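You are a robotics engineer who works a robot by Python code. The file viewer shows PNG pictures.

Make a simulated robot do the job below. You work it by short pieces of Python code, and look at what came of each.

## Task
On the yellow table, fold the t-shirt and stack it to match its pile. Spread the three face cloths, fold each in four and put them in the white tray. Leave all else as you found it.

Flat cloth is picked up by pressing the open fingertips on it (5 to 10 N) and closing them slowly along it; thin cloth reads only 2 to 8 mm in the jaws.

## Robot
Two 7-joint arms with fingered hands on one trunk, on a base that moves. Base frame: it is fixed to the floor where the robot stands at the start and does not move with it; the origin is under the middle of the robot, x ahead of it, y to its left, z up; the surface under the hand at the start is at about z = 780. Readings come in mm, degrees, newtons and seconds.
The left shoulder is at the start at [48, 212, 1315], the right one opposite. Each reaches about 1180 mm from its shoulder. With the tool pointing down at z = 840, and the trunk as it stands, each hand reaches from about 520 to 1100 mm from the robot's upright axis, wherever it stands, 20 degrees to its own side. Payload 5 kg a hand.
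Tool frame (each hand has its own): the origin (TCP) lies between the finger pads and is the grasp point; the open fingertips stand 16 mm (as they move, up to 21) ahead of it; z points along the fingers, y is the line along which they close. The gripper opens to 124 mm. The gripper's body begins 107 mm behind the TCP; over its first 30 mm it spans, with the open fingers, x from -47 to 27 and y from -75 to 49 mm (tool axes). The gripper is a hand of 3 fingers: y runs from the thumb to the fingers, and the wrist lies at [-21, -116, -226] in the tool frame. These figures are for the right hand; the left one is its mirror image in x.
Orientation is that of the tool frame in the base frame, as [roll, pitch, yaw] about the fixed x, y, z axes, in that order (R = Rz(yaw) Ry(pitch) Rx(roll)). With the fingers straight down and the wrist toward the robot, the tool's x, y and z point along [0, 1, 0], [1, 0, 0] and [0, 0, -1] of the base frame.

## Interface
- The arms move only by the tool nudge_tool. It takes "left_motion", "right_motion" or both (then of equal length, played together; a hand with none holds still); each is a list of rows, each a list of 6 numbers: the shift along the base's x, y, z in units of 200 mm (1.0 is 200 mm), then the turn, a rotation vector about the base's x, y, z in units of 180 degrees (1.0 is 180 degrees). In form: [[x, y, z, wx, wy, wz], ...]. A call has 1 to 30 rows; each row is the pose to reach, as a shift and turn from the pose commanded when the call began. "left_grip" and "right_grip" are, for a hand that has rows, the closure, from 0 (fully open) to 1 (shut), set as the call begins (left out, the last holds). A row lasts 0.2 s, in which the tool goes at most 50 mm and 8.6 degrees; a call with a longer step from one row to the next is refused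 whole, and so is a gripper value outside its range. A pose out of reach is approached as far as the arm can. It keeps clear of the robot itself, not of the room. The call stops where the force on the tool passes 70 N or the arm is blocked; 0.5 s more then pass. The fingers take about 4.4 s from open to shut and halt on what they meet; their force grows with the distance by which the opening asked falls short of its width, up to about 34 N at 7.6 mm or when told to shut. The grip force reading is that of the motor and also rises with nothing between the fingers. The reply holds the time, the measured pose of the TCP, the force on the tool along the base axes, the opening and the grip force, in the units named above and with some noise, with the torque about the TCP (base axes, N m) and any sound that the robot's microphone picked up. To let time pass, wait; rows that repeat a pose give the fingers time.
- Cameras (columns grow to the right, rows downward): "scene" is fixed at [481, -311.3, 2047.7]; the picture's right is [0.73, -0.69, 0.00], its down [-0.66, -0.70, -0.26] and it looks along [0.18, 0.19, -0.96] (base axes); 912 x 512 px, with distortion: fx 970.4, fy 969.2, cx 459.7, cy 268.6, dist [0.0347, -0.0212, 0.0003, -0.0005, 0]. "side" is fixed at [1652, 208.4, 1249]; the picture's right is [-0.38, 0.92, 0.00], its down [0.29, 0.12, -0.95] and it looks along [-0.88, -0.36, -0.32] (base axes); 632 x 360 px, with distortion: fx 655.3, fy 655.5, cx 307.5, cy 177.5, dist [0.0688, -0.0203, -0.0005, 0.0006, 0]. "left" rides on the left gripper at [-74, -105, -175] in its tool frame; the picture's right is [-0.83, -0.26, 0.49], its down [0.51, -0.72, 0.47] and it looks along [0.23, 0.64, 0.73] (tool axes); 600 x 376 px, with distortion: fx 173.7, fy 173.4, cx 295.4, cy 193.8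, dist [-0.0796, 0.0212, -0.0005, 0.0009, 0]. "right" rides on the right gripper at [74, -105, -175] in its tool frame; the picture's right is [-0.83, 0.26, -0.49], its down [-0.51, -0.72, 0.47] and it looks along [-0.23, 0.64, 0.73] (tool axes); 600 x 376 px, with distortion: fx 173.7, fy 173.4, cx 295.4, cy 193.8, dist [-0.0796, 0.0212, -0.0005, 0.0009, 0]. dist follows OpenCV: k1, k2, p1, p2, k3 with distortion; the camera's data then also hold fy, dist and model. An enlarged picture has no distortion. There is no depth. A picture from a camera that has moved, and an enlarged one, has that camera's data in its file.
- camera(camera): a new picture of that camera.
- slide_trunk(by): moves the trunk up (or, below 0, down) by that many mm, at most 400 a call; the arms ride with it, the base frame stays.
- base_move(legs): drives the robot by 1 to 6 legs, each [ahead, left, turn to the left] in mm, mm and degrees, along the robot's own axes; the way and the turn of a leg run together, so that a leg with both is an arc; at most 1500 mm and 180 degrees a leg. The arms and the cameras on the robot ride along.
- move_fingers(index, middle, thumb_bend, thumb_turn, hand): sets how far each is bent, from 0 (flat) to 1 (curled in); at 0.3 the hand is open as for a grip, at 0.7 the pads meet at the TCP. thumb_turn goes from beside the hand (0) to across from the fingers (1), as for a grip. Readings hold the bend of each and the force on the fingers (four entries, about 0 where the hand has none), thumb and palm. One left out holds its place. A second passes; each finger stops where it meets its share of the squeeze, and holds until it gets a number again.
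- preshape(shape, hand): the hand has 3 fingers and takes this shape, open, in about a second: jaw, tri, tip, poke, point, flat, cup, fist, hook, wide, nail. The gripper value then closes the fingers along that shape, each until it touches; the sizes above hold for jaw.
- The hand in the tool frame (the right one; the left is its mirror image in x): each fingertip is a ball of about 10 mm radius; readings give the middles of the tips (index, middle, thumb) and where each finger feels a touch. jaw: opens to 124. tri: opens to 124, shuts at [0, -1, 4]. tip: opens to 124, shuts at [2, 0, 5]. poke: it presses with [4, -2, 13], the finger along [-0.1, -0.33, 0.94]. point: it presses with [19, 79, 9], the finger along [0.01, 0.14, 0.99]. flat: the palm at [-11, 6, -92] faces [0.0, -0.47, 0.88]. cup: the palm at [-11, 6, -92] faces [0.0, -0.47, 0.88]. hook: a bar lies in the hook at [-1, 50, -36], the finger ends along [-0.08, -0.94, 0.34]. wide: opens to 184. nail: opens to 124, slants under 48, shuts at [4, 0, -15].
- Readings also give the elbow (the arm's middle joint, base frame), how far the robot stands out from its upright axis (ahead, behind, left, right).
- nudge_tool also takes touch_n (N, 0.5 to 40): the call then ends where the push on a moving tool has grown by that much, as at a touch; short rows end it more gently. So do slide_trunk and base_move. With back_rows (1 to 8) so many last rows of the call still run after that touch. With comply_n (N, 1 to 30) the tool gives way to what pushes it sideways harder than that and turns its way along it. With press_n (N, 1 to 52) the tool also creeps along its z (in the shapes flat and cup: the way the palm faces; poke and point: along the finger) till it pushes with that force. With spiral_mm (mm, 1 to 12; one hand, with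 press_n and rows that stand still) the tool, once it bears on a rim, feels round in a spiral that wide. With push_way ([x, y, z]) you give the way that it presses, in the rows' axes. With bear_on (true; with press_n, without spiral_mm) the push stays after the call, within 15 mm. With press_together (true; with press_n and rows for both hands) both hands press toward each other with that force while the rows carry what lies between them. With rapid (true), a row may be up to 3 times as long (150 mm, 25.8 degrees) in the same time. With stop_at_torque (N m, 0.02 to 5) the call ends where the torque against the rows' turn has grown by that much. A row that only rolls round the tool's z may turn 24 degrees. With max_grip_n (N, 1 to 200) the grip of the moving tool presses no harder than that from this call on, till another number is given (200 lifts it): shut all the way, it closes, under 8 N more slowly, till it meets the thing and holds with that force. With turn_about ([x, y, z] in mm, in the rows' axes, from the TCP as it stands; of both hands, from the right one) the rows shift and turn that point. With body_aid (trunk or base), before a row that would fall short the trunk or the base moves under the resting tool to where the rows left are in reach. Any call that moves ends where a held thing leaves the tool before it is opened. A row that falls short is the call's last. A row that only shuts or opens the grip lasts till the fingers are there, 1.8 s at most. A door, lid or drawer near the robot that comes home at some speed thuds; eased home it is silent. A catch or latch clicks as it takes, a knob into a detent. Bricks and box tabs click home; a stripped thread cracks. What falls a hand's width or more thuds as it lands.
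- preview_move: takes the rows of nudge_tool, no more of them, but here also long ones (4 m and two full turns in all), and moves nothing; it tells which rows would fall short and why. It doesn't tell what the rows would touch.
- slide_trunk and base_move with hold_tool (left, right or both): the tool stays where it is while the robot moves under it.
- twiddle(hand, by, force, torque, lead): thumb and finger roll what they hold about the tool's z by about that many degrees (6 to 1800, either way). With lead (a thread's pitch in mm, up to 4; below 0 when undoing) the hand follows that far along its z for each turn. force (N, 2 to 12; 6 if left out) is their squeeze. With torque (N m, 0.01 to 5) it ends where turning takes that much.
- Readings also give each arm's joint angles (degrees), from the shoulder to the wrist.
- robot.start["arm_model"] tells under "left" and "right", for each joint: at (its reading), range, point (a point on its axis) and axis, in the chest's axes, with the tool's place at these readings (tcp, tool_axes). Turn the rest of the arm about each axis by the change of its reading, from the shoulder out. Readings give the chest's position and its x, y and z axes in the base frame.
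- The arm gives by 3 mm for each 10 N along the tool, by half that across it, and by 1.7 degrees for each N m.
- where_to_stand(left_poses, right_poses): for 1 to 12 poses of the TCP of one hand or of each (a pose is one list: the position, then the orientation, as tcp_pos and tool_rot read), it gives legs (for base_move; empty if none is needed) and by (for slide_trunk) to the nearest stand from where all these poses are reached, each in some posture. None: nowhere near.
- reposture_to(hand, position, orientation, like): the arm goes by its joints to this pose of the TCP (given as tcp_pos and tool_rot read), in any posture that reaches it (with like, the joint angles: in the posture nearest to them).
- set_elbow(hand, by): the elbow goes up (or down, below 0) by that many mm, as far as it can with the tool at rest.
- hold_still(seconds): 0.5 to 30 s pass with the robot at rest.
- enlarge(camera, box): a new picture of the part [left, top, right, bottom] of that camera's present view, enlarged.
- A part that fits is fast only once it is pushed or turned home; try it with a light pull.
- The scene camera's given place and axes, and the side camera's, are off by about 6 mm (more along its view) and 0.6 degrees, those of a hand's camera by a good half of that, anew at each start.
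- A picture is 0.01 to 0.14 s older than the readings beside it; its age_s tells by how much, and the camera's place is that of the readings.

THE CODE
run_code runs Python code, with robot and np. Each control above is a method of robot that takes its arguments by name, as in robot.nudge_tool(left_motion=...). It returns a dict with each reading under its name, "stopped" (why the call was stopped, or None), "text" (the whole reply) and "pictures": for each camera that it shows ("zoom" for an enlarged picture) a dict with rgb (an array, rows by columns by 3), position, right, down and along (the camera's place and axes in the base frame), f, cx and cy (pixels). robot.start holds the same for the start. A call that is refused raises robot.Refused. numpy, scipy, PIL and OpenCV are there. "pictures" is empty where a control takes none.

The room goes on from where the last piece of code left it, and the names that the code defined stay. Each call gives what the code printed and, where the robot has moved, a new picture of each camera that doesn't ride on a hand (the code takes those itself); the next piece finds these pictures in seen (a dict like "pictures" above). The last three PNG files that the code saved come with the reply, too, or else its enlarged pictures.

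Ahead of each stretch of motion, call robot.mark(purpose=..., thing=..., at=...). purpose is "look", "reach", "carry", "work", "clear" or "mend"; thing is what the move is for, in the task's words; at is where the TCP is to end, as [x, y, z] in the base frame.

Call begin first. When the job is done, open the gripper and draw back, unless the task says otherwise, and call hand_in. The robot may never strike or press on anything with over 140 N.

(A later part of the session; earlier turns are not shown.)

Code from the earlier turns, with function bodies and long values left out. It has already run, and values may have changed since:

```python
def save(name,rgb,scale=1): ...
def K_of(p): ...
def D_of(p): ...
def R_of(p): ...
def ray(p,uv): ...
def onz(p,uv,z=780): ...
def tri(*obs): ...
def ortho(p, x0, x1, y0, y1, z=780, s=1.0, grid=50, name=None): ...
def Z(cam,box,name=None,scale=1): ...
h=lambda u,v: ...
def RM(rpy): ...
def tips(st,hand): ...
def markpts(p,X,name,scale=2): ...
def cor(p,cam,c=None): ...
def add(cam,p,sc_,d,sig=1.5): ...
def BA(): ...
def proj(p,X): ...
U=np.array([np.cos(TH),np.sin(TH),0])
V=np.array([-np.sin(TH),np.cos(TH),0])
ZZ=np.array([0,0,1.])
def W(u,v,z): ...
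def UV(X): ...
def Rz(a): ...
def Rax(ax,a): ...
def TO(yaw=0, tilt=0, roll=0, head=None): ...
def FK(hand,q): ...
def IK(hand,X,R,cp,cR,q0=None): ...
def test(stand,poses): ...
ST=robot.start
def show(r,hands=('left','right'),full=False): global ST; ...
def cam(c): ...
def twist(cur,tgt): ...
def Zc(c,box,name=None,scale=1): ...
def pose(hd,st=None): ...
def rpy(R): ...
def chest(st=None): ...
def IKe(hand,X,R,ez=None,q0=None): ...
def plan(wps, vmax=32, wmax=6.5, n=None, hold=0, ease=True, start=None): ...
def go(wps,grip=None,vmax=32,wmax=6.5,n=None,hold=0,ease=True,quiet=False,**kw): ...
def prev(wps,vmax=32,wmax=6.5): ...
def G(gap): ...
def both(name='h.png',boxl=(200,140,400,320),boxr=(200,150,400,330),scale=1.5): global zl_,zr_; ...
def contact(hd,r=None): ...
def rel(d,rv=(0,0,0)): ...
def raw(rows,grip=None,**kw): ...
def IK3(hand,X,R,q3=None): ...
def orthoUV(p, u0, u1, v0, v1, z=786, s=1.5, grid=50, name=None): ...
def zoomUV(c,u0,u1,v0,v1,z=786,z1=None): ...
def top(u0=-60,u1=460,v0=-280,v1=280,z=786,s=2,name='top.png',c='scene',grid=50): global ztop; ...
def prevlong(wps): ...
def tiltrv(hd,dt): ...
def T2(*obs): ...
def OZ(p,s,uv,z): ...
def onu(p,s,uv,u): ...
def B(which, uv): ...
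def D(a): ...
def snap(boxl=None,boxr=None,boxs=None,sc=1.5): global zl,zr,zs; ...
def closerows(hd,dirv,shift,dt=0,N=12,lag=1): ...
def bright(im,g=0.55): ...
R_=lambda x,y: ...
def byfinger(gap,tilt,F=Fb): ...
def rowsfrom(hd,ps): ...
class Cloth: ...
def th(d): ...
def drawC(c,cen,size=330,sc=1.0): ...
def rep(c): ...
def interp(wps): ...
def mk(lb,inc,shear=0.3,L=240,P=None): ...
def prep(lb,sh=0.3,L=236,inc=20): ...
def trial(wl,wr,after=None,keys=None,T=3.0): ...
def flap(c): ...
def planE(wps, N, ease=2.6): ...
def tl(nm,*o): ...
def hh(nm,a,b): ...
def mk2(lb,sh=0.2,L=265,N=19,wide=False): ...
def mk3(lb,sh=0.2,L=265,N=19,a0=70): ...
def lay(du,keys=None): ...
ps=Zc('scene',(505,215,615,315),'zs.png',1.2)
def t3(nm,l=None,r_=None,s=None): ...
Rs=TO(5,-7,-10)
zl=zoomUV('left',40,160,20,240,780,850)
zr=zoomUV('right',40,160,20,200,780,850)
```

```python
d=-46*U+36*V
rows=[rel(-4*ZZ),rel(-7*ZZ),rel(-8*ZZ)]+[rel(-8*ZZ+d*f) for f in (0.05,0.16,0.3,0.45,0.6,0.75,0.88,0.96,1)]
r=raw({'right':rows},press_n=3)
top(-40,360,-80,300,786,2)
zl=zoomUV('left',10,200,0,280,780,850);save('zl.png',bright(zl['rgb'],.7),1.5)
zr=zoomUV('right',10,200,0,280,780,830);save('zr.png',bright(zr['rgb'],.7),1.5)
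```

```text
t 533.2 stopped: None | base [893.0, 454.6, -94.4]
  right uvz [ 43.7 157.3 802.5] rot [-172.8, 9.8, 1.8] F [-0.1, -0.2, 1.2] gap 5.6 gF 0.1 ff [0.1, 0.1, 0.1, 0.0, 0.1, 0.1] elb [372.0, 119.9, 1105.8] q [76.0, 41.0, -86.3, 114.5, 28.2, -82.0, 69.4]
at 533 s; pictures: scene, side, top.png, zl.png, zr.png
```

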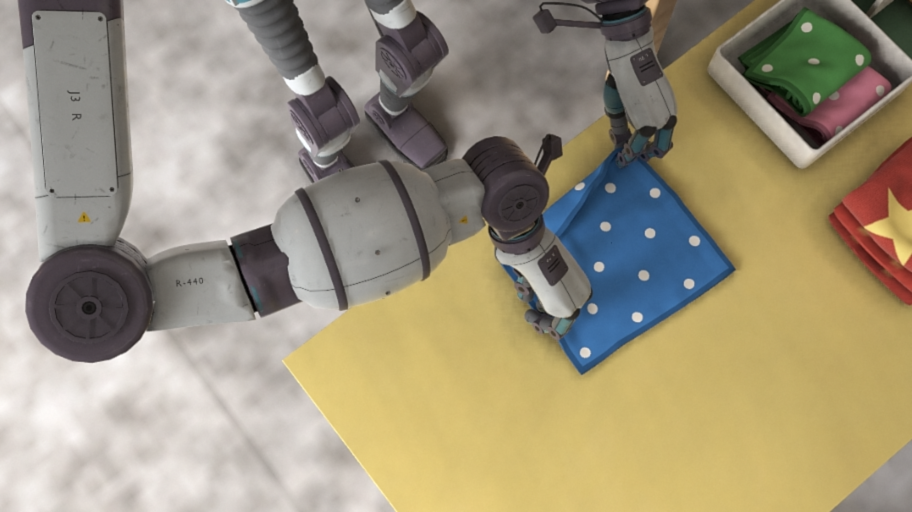

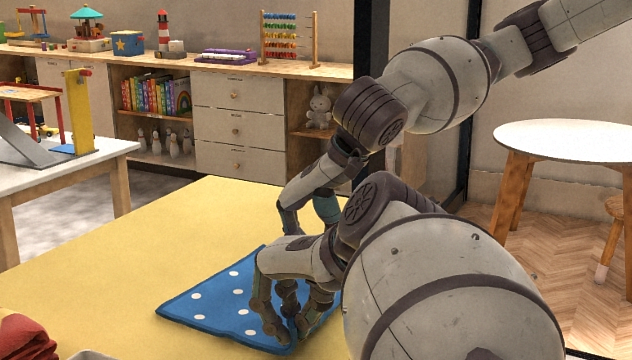

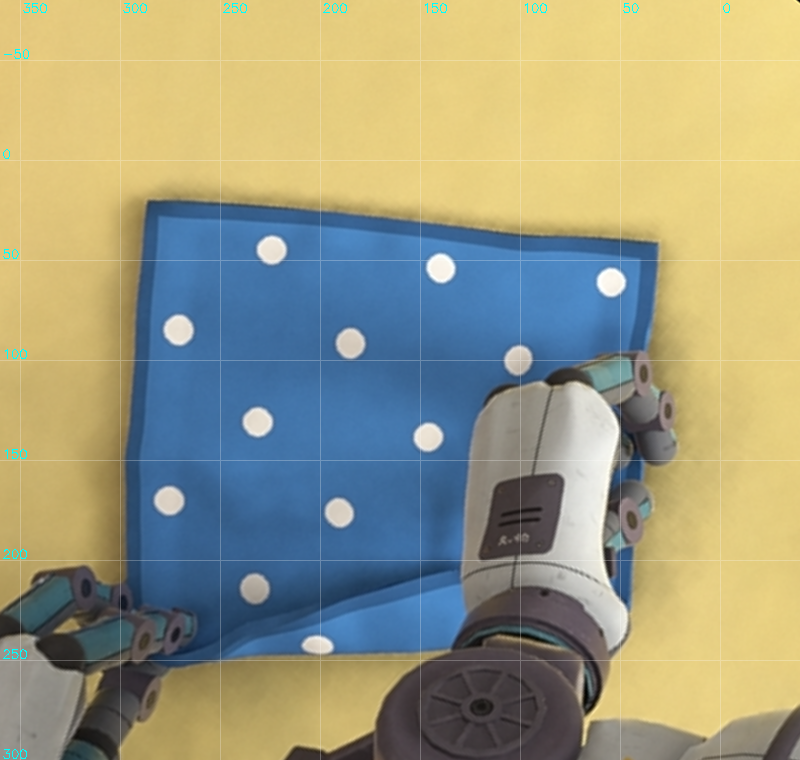

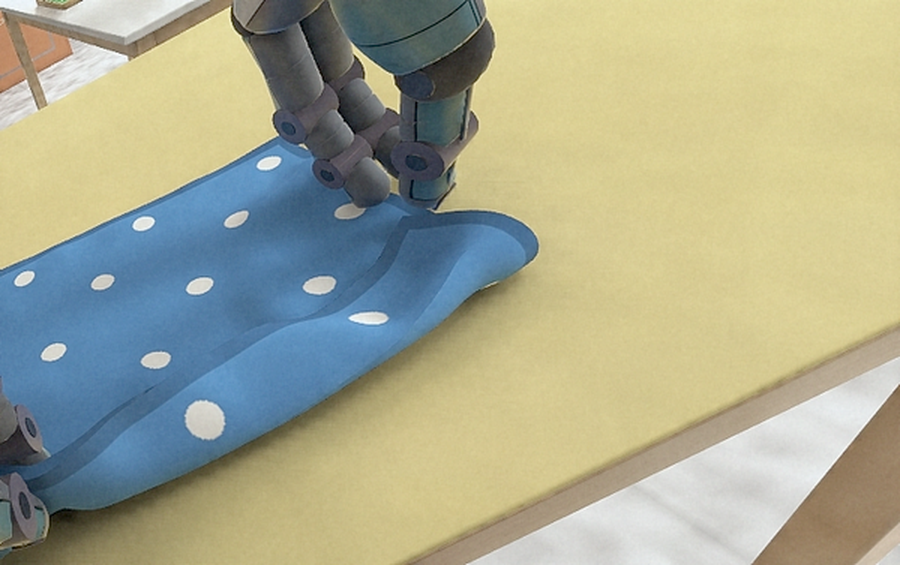

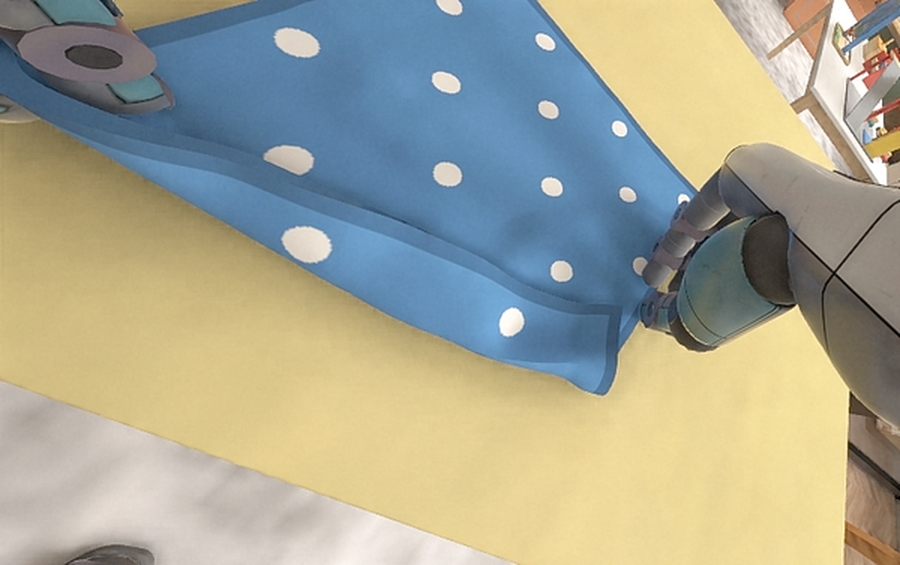

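```python
zl=zoomUV('left',30,130,160,260,780,840);save('zl.png',bright(zl['rgb'],.7),1.5)
zr=zoomUV('right',30,130,160,260,780,830);save('zr.png',bright(zr['rgb'],.7),1.5)
print([UV(t).round(0) for t in tips(ST,'right')])
```

```text
[array([ 52., 147., 795.]), array([ 29., 144., 799.]), array([ 41., 170., 801.])]
at 533 s; pictures: zl.png, zr.png
```

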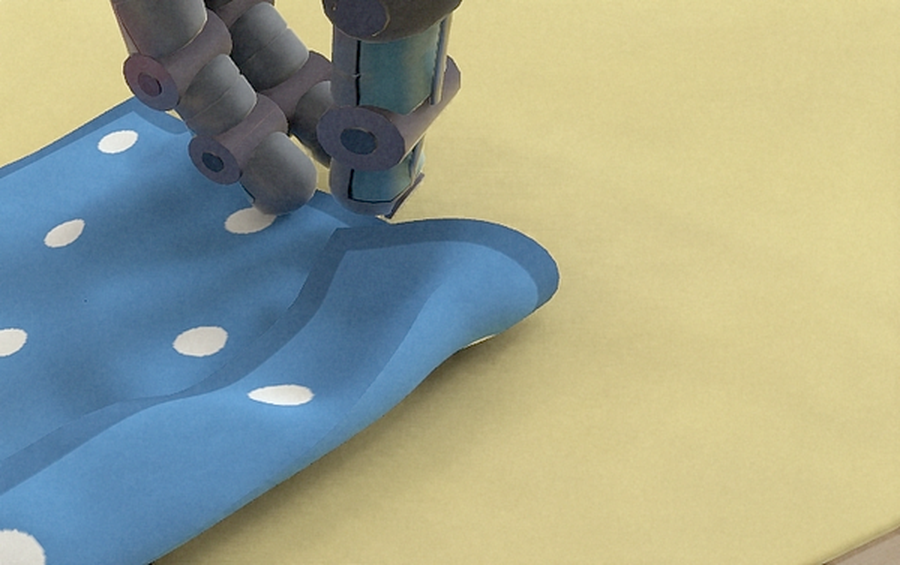

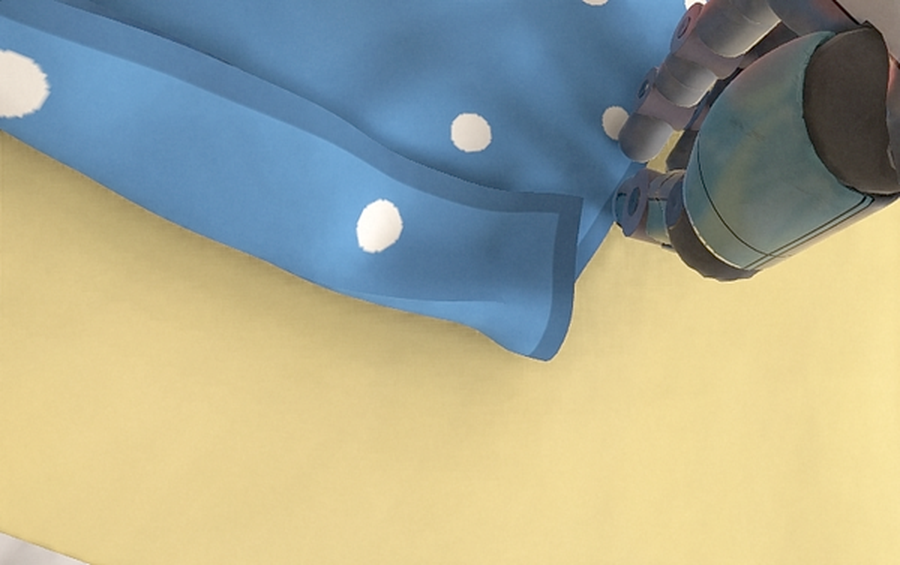

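```python
t3('tip',(336,228),(583,197));t3('tip inner',(345,250),(558,213));t3('dot0',(281,395),(379,226));t3('flat dot',(200,341),(471,132));t3('flat dot2',(250,221),(616,122))
t3('loop apex',(559,275),(548,360));t3('loop top',(480,221),(573,300));t3('crease',(440,285),(500,301))
# hem2 along epipolar lines
def epi(nm,l,curve):
    best=min(((T2((zl,1.5,l),(zr,1.5,tuple(q)))) for q in np.array([np.array(curve[i])*(1-a)+np.array(curve[i+1])*a for i in range(len(curve)-1) for a in np.linspace(0,1,20)])),key=lambda x:x[1][0]);print(nm,best)
cv=[(583,197),(520,192),(470,185),(420,165),(370,138),(330,110),(250,78),(180,45)]
for l in ((315,265),(297,303),(250,350),(185,388),(100,408)): epi('hem2',l,cv)
cv=[(583,197),(577,240),(574,290),(570,325),(548,360)]
for l in ((380,224),(430,218),(480,221),(525,238)): epi('hem1',l,cv)
```

```text
tip [ 62. 178. 799.] [0.0, 0.0]
tip inner [ 67. 187. 799.] [0.1, 0.1]
dot0 [112. 219. 794.] [0.1, 0.1]
flat dot [105. 178. 785.] [0.1, 0.1]
flat dot2 [ 59. 138. 784.] [0.2, 0.2]
loop apex [ 43. 225. 794.] [0.0, 0.0]
loop top [ 51. 209. 807.] [0.6, 0.6]
crease [ 71. 220. 805.] [0.5, 0.5]
hem2 (array([ 73., 183., 795.]), [0.0, 0.0])
hem2 (array([ 81., 187., 789.]), [0.1, 0.1])
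hem2 (array([103., 196., 790.]), [0.1, 0.1])
hem2 (array([125., 200., 793.]), [0.1, 0.1])
hem2 (array([152., 206., 807.]), [0.1, 0.1])
hem1 (array([ 59., 190., 803.]), [0.0, 0.0])
hem1 (array([ 56., 201., 808.]), [0.0, 0.0])
hem1 (array([ 51., 211., 808.]), [0.0, 0.0])
hem1 (array([ 48., 219., 804.]), [0.0, 0.0])
at 533 s; pictures: none, as the robot has not moved
```

```python
robot.mark(purpose='reach',thing='blue face cloth, its near right corner',at=W(66,250,820).tolist())
S=[((42,146,800),9,5,-10,-8),((47,147,802),14,6,-16,-6),((54,149,803),20,7,-21,-3),((60,152,802),25,8,-24,-1),((63,157,800),31,8,-25,0),((64,164,798),36,8,-25,0),((64,173,797),42,8,-25,0),
   ((64,183,797),42,8,-24,0),((63,193,797.5),42,7,-22,0),((62,203,799),42,6,-20,0),((62,212,802),42,5,-18,0),((62,219,805),42,4,-16,0),((62,223,807),42,4,-15,0)]
P=[]
for f,g,yw,tl_,rl in S:
    R=TO(yw,tl_,rl);P.append((W(*f)-R[:,1]*(g/2+10)-R[:,2]*5+R[:,0]*3.5,R))
print([UV(p[0]).round(0).tolist() for p in P])
IK3('right',*P[7]);IK3('right',*P[-1])
r=raw({'right':rowsfrom('right',P)},grip={'right':G(42)})
zl=zoomUV('left',20,140,180,290,780,850);save('zl.png',bright(zl['rgb'],.7),1.5)
zr=zoomUV('right',20,140,180,290,780,840);save('zr.png',bright(zr['rgb'],.7),1.5)
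print([UV(t).round(0) for t in tips(ST,'right')])
```

```text
[[45.0, 160.0, 807.0], [49.0, 162.0, 811.0], [56.0, 166.0, 815.0], [61.0, 171.0, 816.0], [64.0, 178.0, 815.0], [64.0, 188.0, 814.0], [64.0, 199.0, 815.0], [64.0, 210.0, 814.0], [63.0, 220.0, 814.0], [63.0, 231.0, 814.0], [63.0, 240.0, 816.0], [64.0, 248.0, 818.0], [63.0, 252.0, 820.0]]
right err 0.0 q [ 80.  42. -86. 113.  51. -79.  67.] elbow [-367.  381. 1130.] bulge [-131.  288. 1093.] wrist [  41.  220. 1067.]
right err 0.0 q [ 75.  45. -86. 124.  37. -81.  78.] elbow [-389.  411. 1113.] bulge [-141.  349. 1087.] wrist [  38.  304. 1068.]
t 536.4 stopped: None | base [893.0, 454.6, -94.4]
  right uvz [ 63.1 252.  819.8] rot [-164.9, 0.1, -1.0] F [-0.4, 0.3, 0.2] gap 41.6 gF 0.1 ff [0.0, 0.1, 0.0, 0.0, 0.1, 0.0] elb [347.1, 151.0, 1100.2] q [72.4, 45.1, -83.1, 124.4, 36.3, -82.8, 76.5]
[array([ 74., 224., 808.]), array([ 49., 222., 807.]), array([ 61., 283., 826.])]
at 536 s; pictures: scene, side, zl.png, zr.png
```

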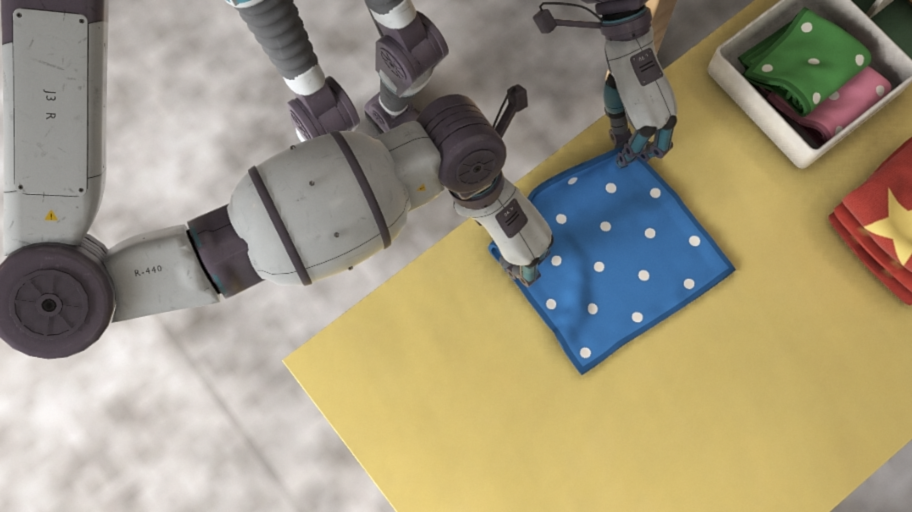

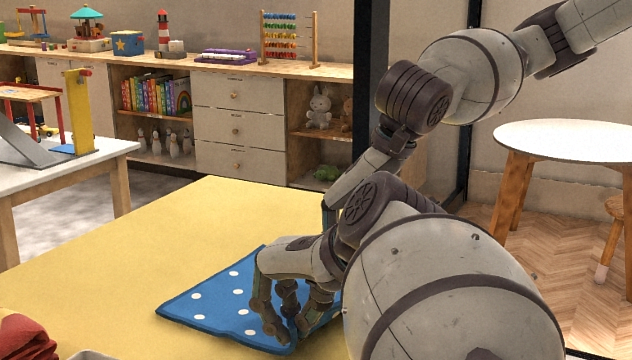

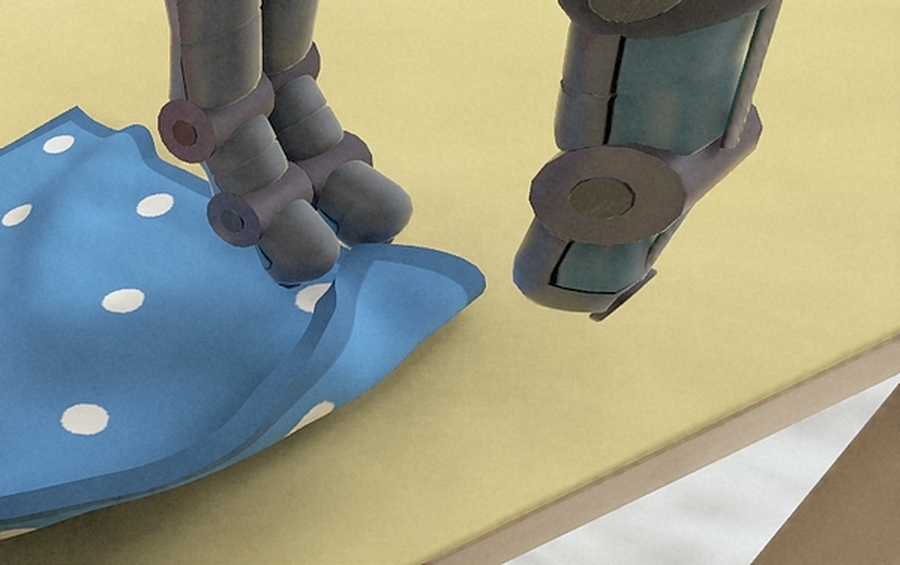

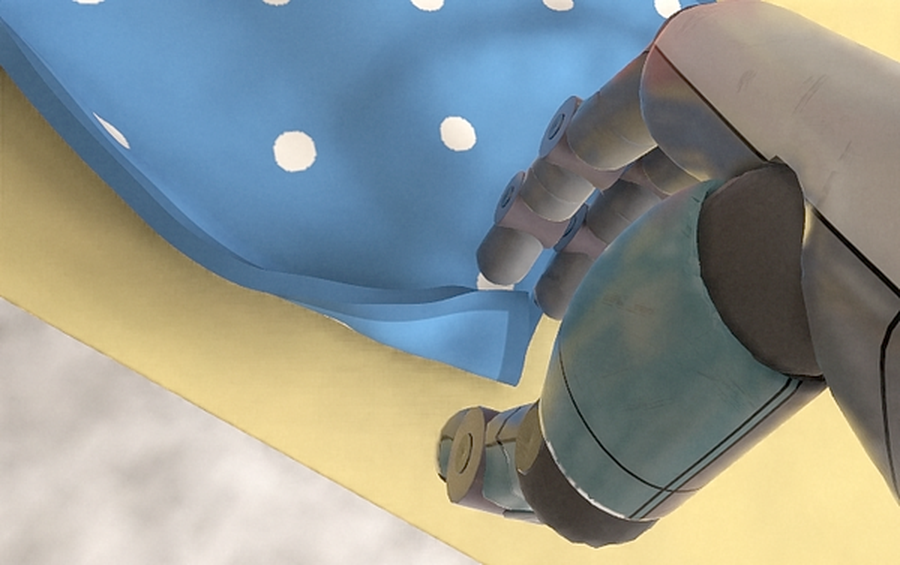

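```python
X,R=pose('right')
t3('tip',(352,244),(531,291));t3('tip inner',(355,262),(508,311));t3('loop apex',(485,285),(515,386));t3('flat dot',(123,300),(458,133));t3('flat dot3',(85,419),(294,151));t3('dot i5j1',(313,297),(495,282))
cv=[(531,291),(490,289),(440,287),(380,282),(320,275),(260,267),(200,232),(130,170),(60,90)]
for l in ((333,280),(310,325),(275,370),(230,420),(180,460),(90,487)): epi('hem2',l,cv)
cv=[(531,291),(530,320),(524,350),(515,386)]
for l in ((390,244),(430,249),(465,262)): epi('hem1',l,cv)
top(-40,360,-30,310,786,2);
```

```text
tip [ 57. 222. 802.] [0.6, 0.6]
tip inner [ 63. 231. 803.] [2.5, 2.5]
loop apex [ 44. 251. 794.] [0.2, 0.2]
flat dot [105. 178. 784.] [0.4, 0.4]
flat dot3 [149. 220. 784.] [0.5, 0.5]
dot i5j1 [ 65. 220. 785.] [1.3, 1.3]
hem2 (array([ 77., 235., 806.]), [0.0, 0.0])
hem2 (array([ 89., 240., 800.]), [0.0, 0.0])
hem2 (array([110., 252., 804.]), [0.0, 0.0])
hem2 (array([136., 265., 811.]), [0.0, 0.0])
hem2 (array([149., 264., 803.]), [0.0, 0.0])
hem2 (array([173., 261., 807.]), [0.2, 0.2])
hem1 (array([ 54., 230., 804.]), [0.0, 0.0])
hem1 (array([ 52., 240., 805.]), [0.0, 0.0])
hem1 (array([ 49., 247., 802.]), [0.1, 0.1])
at 536 s; pictures: top.png
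```

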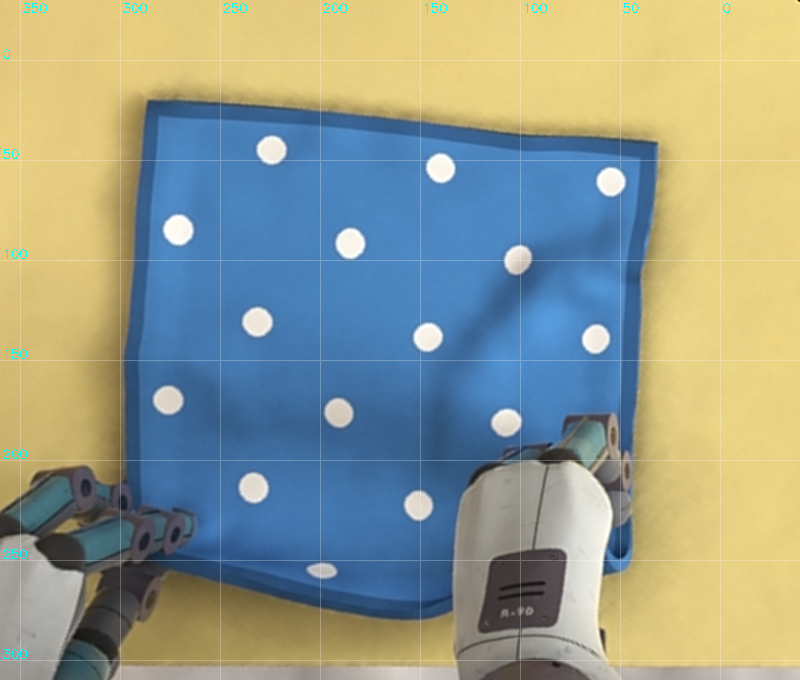

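```python
S=[((62,223,807.5),42,4,-10,0),((62,223,807.5),42,3,-3,0),((62,222,807.5),42,3,4,0),((62,220,808),42,2,9,0),((62,210,809),42,2,11,0),((62,206,810),42,2,11,0),((62,206,810),42,2,11,0)]
P=[]
for f,g,yw,tl_,rl in S:
    R=TO(yw,tl_,rl);P.append((W(*f)-R[:,1]*(g/2+10)-R[:,2]*5+R[:,0]*3.5,R))
r=raw({'right':rowsfrom('right',P)})
zl=zoomUV('left',20,140,180,290,780,850);save('zl.png',bright(zl['rgb'],.7),1.5)
zr=zoomUV('right',20,140,180,290,780,840);save('zr.png',bright(zr['rgb'],.7),1.5)
print([UV(t).round(0) for t in tips(ST,'right')])
```

```text
t 538.2 stopped: None | base [893.0, 454.6, -94.4]
  right uvz [ 64.5 237.  808.7] rot [169.1, 0.0, -2.8] F [-0.3, 0.5, 0.3] gap 41.6 gF 0.0 ff [0.0, 0.0, 0.1, 0.0, 0.0, 0.0] elb [342.0, 191.0, 1065.1] q [64.6, 46.5, -88.6, 129.4, -1.6, -81.7, 88.2]
[array([ 75., 206., 810.]), array([ 50., 205., 810.]), array([ 64., 268., 799.])]
at 538 s; pictures: scene, side, zl.png, zr.png
```

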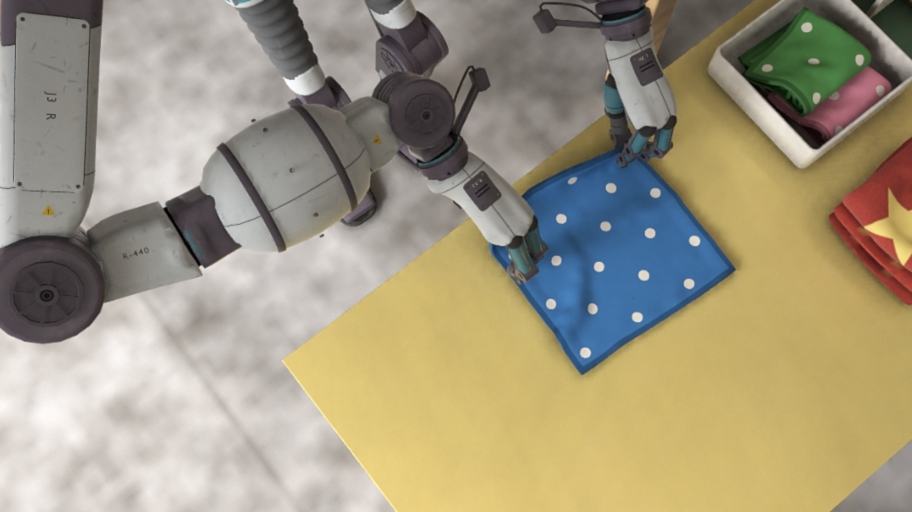

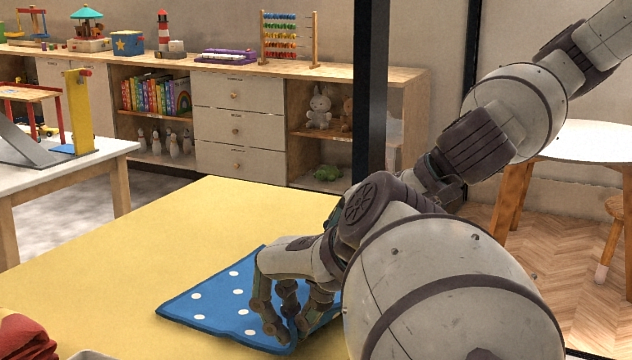

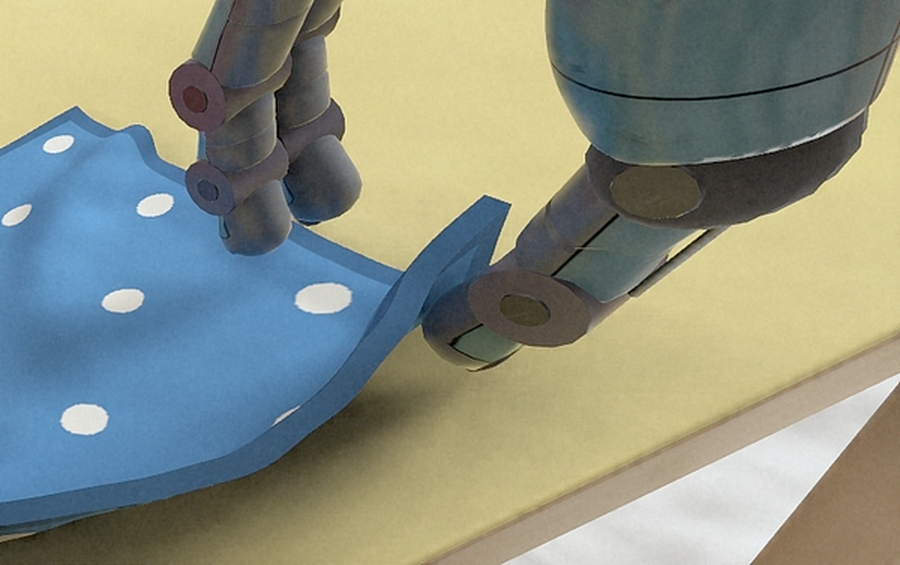

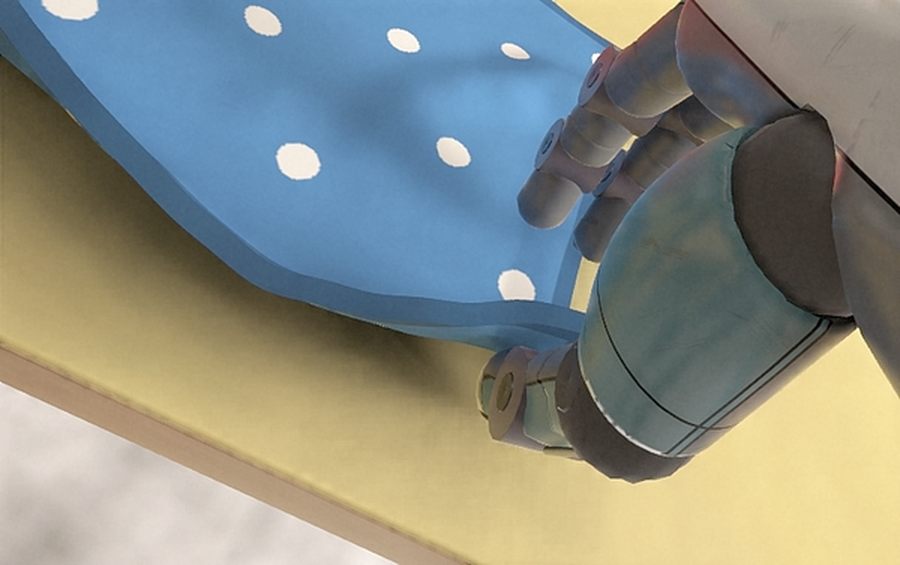

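```python
print(onu(zl,1.5,(497,200),47),onu(zl,1.5,(450,232),66))
d=14*V+2*ZZ+1*U
rows=[rel(d*f,tiltrv('right',-5*f)) for f in (0.08,0.22,0.37,0.52,0.66,0.8,0.92,1,1,1)]
r=raw({'right':rows},grip={'right':1})
zl=zoomUV('left',20,140,180,290,780,850);save('zl.png',bright(zl['rgb'],.7),1.5)
top(-40,360,-30,310,786,2);
```

```text
[ 47. 250. 822.] [ 66. 255. 825.]
t 540.9 stopped: None | base [893.0, 454.6, -94.4]
  right uvz [ 65.3 251.4 810.7] rot [174.0, 0.1, -3.0] F [-0.4, 0.2, 0.6] gap 0.0 gF 23.9 ff [0.0, 0.0, 0.0, 0.0, 0.1, 0.0] elb [342.0, 185.1, 1070.2] q [65.9, 46.4, -88.1, 130.4, 5.0, -83.3, 87.2]
at 541 s; pictures: scene, side, zl.png, top.png
```

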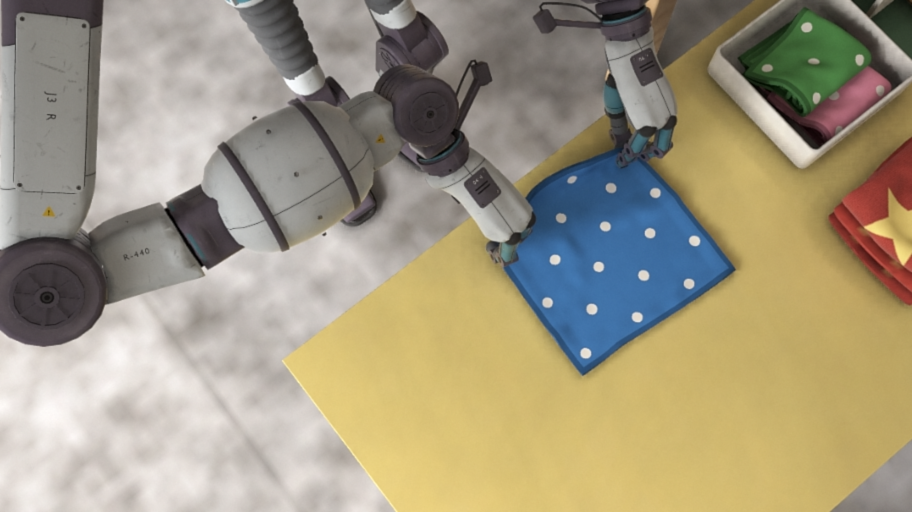

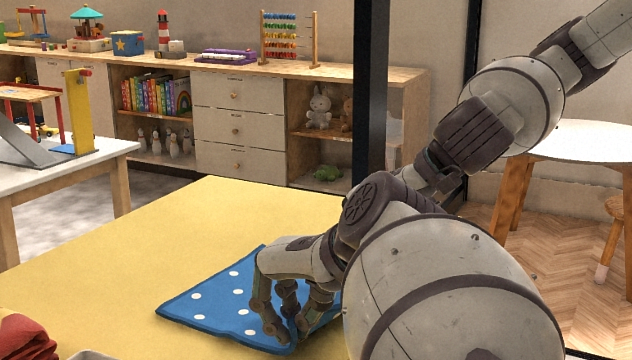

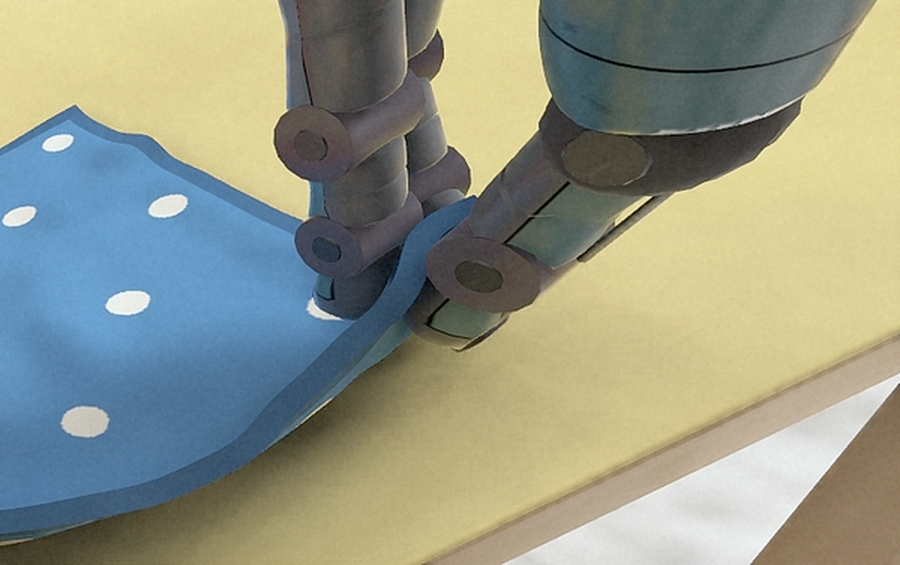

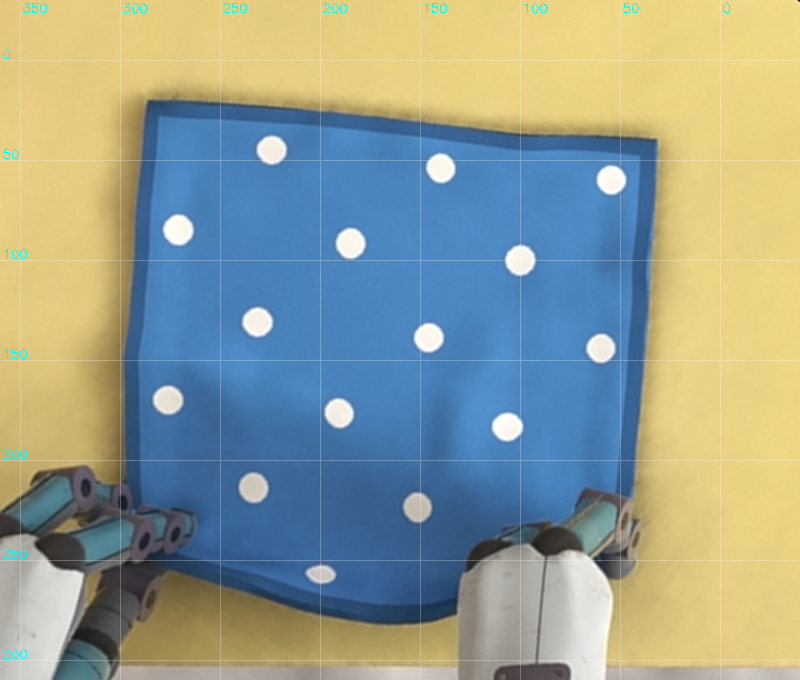

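```python
arc=[(202,843,4),(171,873,-5),(128,883,-14),(86,862,-23),(55,834,-30),(33,818,-34)]
def fp(e0,s): return (e0[0]+s*0.066,e0[1]+s*0.998)
eL=(264.5,21.7);eR=(53,38.3)
wE={'left':[(273,233,814,-4,12,-10)]+[(*fp(eL,s)[:2],z,-5,t,-8) for s,z,t in arc],
    'right':[(65.3,251.4,811,2,6,0)]+[(*fp(eR,s)[:2],z,-2,t-(2 if t>0 else 0),0) for s,z,t in arc]}
wE['left'][1]=(275.5,)+wE['left'][1][1:];wE['left'][2]=(275,)+wE['left'][2][1:]
print(np.round(wE['left']),np.round(wE['right']))
rows=planE(wE,17)
r=robot.preview_move(left_motion=rows['left'],right_motion=rows['right']);print(r['text'])
```

```text
[[273. 233. 814.  -4.  12. -10.]
 [276. 223. 843.  -5.   4.  -8.]
 [275. 192. 873.  -5.  -5.  -8.]
 [273. 149. 883.  -5. -14.  -8.]
 [270. 108. 862.  -5. -23.  -8.]
 [268.  77. 834.  -5. -30.  -8.]
 [267.  55. 818.  -5. -34.  -8.]] [[ 65. 251. 811.   2.   6.   0.]
 [ 66. 240. 843.  -2.   2.   0.]
 [ 64. 209. 873.  -2.  -5.   0.]
 [ 61. 166. 883.  -2. -14.   0.]
 [ 59. 124. 862.  -2. -23.   0.]
 [ 57.  93. 834.  -2. -30.   0.]
 [ 55.  71. 818.  -2. -34.   0.]]
left max step 16.9 3.3
right max step 16.9 3.4
every row is in reach
left fingertips at the last pose, as now bent (base frame): [[957.0, -270.0, 810.0], [985.0, -269.0, 810.0], [970.0, -259.0, 819.0]]
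right fingertips at the last pose, as now bent (base frame): [[766.0, -238.0, 809.0], [741.0, -230.0, 813.0], [760.0, -225.0, 820.0]]
at 542 s; pictures: scene, side
```

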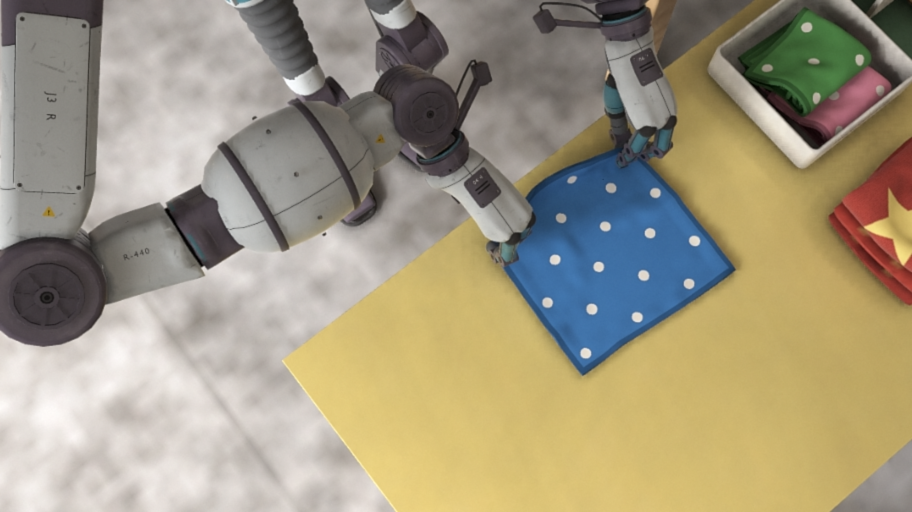

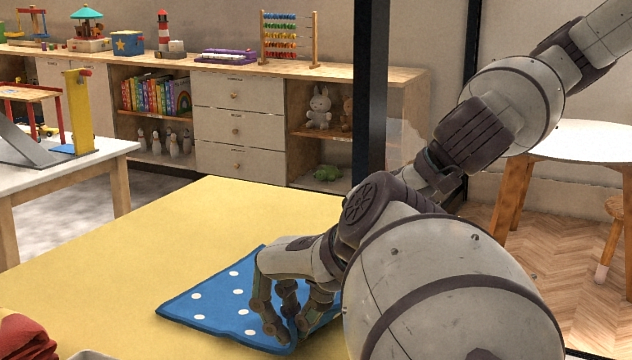

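```python
robot.mark(purpose='work',thing='blue face cloth: first fold',at=W(266,48,818).tolist())
arc=[(202,843,4),(170,873,-5),(126,883,-14),(82,862,-23),(49,834,-30),(26,818,-34)]
wE={'left':[(273,233,814,-4,12,-10)]+[(*fp(eL,s)[:2],z,-5,t,-8) for s,z,t in arc],
    'right':[(65.3,251.4,811,2,6,0)]+[(*fp(eR,s)[:2],z,-2,t-(2 if t>0 else 0),0) for s,z,t in arc]}
wE['left'][1]=(275.5,)+wE['left'][1][1:];wE['left'][2]=(275,)+wE['left'][2][1:]
r=raw(planE(wE,17))
top(-40,360,-50,250,790,2)
zl=zoomUV('left',10,310,0,190,780,830);zr=zoomUV('right',10,310,0,190,780,830);save('h.png',np.vstack([bright(zl['rgb'],.7),bright(zr['rgb'],.7)]),1.5)
zd=zoomUV('side',10,310,0,190,780,840);save('zd.png',bright(zd['rgb'],.65),1.5)
```

```text
left max step 17.4 3.3
right max step 17.3 3.4
t 546.1 stopped: None | base [893.0, 454.6, -94.4]
  left uvz [266.1  47.8 818.1] rot [-146.1, 6.6, -5.9] F [-0.8, 0.3, 0.2] gap 0.0 gF 33.7 ff [0.0, 0.0, 0.0, 0.0, 0.0, 0.1] elb [1281.0, 43.2, 1030.0] q [65.4, 28.1, -49.0, 81.3, 53.5, -91.1, 35.3]
  right uvz [ 54.2  64.2 818.8] rot [-146.2, -0.1, -6.8] F [-0.1, 0.0, 0.1] gap 0.0 gF 34.1 ff [0.1, 0.1, 0.0, 0.0, 0.1, 0.1] elb [436.9, 60.9, 1110.1] q [79.4, 31.0, -74.4, 84.4, 62.4, -84.8, 53.2]
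at 547 s; pictures: scene, side, top.png, h.png, zd.png
```

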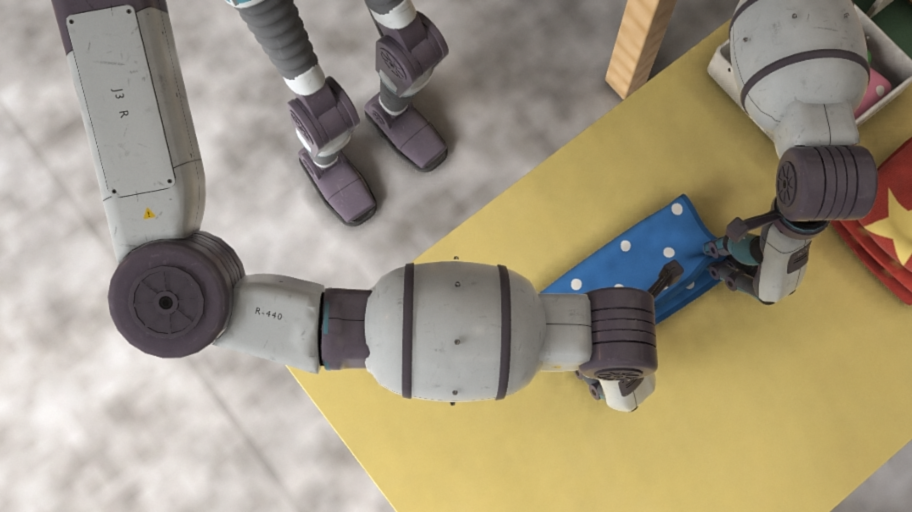

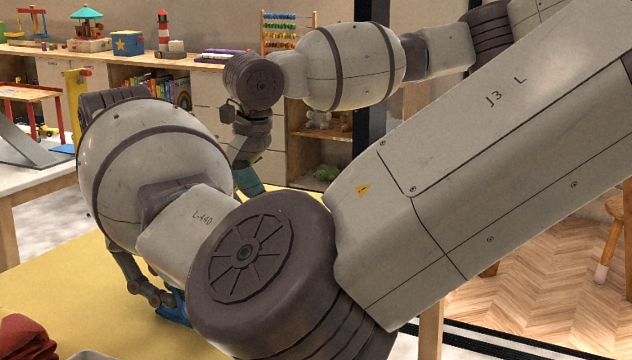

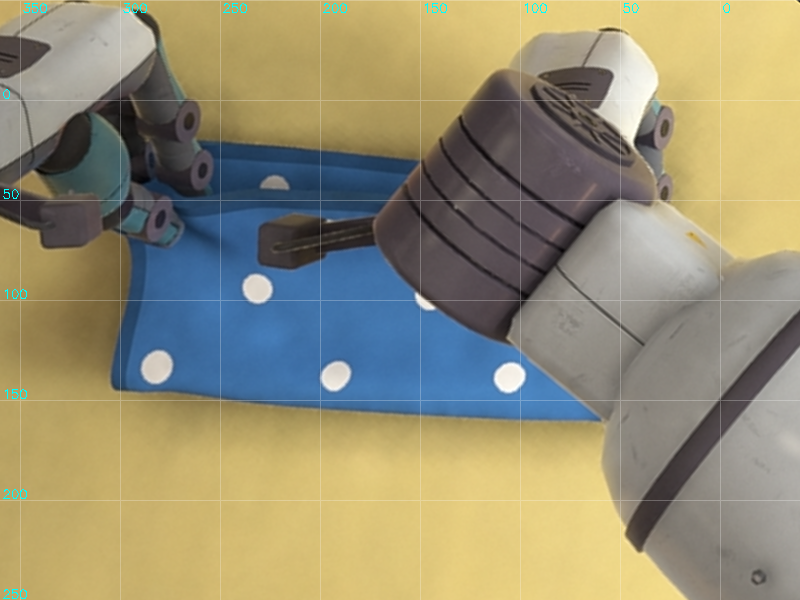

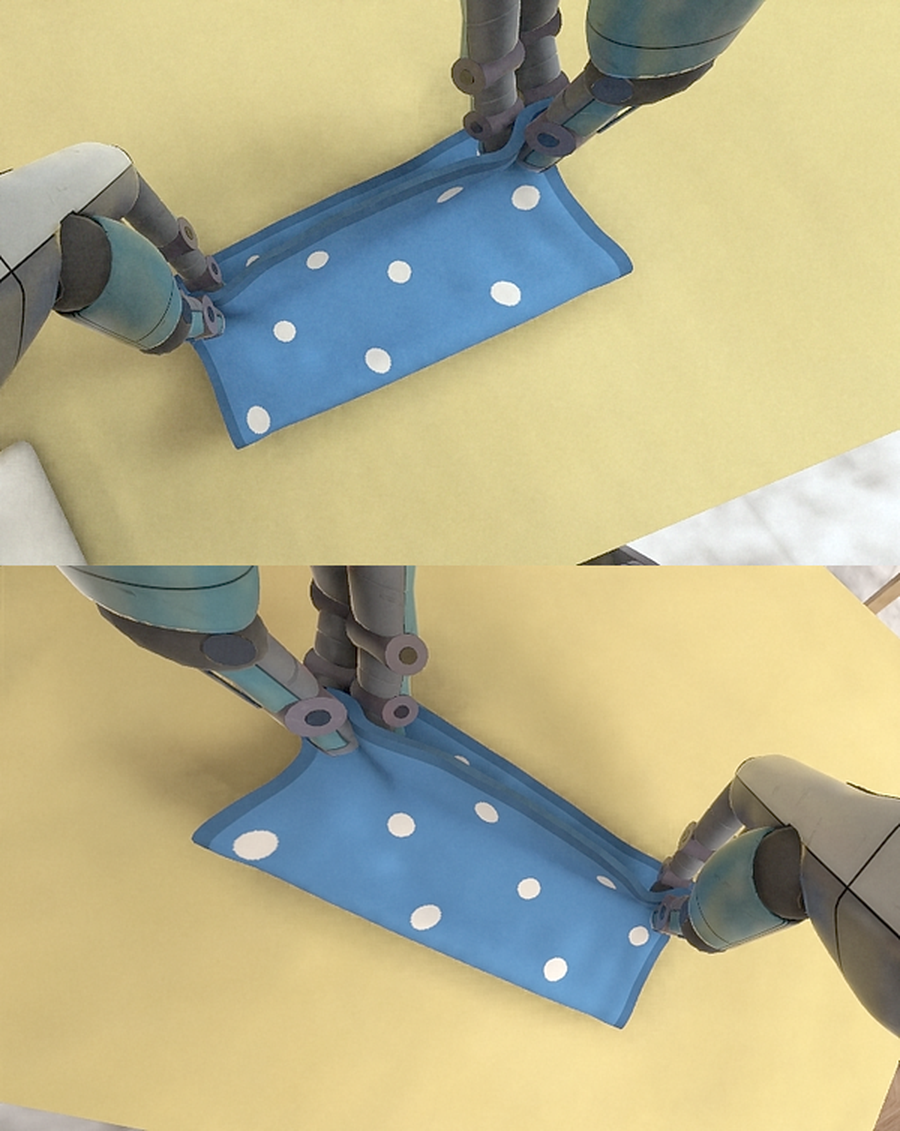

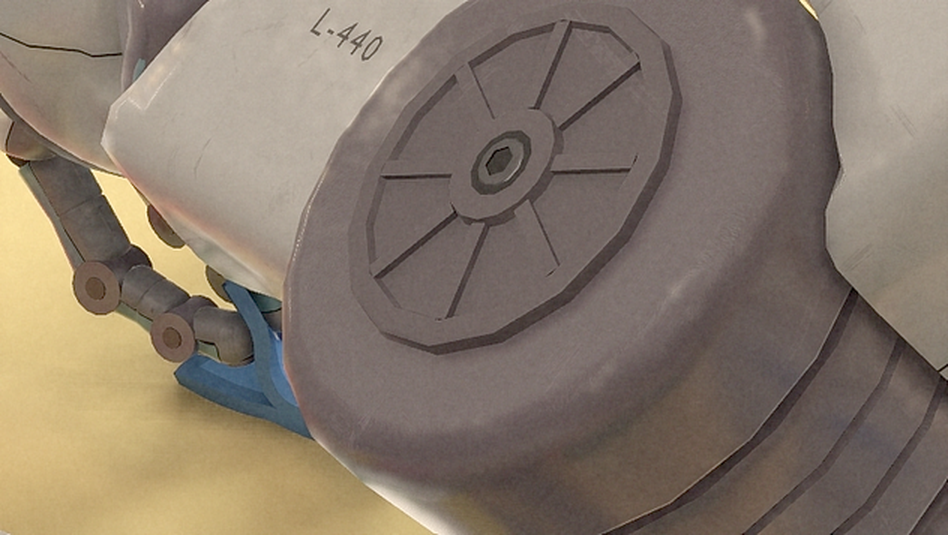

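```python
for nm,a,b in (('i1j1',(284,330),(401,824)),('i3j1',(399,271),(528,887)),('i5j1',(525,196),(639,935)),('i0j2',(258,419),(255,844)),('i2j2',(377,360),(426,916)),('i4j2',(505,293),(555,968)),('i2j0',(317,259),(486,812)),('i4j0',(450,194),(606,881)),('apexL',(238,447),(192,838)),('apexR',(632,268),(622,1027))): hh(nm,a,b)
```

```text
i1j1 [231.  93. 783.] [0.3, 0.3]
i3j1 [143.  95. 790.] [0.5, 0.5]
i5j1 [ 59.  91. 799.] [0.3, 0.3]
i0j2 [276. 132. 799.] [0.8, 0.8]
i2j2 [188. 137. 793.] [1.0, 1.0]
i4j2 [101. 135. 799.] [1.0, 1.0]
i2j0 [186.  60. 805.] [0.2, 0.2]
i4j0 [101.  66. 814.] [0.4, 0.4]
apexL [297. 140. 802.] [1.3, 1.3]
apexR [ 40. 154. 804.] [1.1, 1.1]
at 547 s; pictures: none, as the robot has not moved
```

```python
r=raw({'left':[rel(-5*V),rel(-9*V)],'right':[rel(2.5*V),rel(4.5*V)]})
robot.mark(purpose='clear',thing='blue face cloth, folded in half',at=W(255,-8,862).tolist())
rows={}
for hd,du in (('left',-8),('right',-8)):
    X,R=pose(hd);y=R[:,1]
    rows[hd]=[rel(-y*2),rel(-y*4),rel(-y*6),rel(-y*7-3*V),rel(-y*7-10*V),rel(-y*7-20*V+1*ZZ),rel(-y*7-32*V+5*ZZ),rel(-y*7-43*V+14*ZZ+du*0.2*U,tiltrv(hd,2)),rel(-y*7-50*V+27*ZZ+du*0.6*U,tiltrv(hd,5)),rel(-y*7-52*V+38*ZZ+du*U,tiltrv(hd,8))]
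r=raw(rows,grip={'left':G(30),'right':G(30)})
zl=zoomUV('left',10,310,0,190,780,830);zr=zoomUV('right',10,310,0,190,780,830);save('h.png',np.vstack([bright(zl['rgb'],.7),bright(zr['rgb'],.7)]),1.5)
```

```text
t 547.3 stopped: None | base [893.0, 454.6, -94.4]
  left uvz [265.8  38.6 817.5] rot [-146.2, 6.6, -5.8] F [-1.0, 0.5, -0.1] gap 0.0 gF 34.3 ff [0.0, 0.0, 0.0, 0.0, 0.0, 0.0] elb [1275.0, 38.0, 1033.0] q [66.0, 27.4, -49.0, 79.6, 53.3, -90.9, 34.5]
  right uvz [ 54.7  68.4 818.5] rot [-146.3, -0.1, -6.8] F [0.1, 0.1, 0.2] gap 0.0 gF 34.8 ff [0.0, 0.0, 0.0, 0.0, 0.0, 0.0] elb [435.2, 62.9, 1110.0] q [79.2, 31.3, -74.4, 85.3, 62.2, -84.9, 53.8]
t 550.1 stopped: None | base [893.0, 454.6, -94.4]
  left uvz [258.8  -8.4 859.7] rot [-154.0, 6.8, -5.8] F [-0.4, 0.2, -0.3] gap 29.6 gF 0.1 ff [0.1, 0.1, 0.1, 0.0, 0.1, 0.0] elb [1270.2, 22.0, 1051.0] q [69.4, 27.0, -48.8, 79.9, 50.6, -87.4, 35.5]
  right uvz [ 47.8  22.5 860.4] rot [-153.9, -0.1, -6.8] F [-0.1, 0.1, 0.0] gap 32.0 gF 0.1 ff [0.0, 0.0, 0.1, 0.0, 0.1, 0.0] elb [429.9, 55.0, 1131.0] q [82.4, 32.0, -73.7, 85.9, 58.6, -83.0, 53.7]
at 550 s; pictures: scene, side, h.png
```

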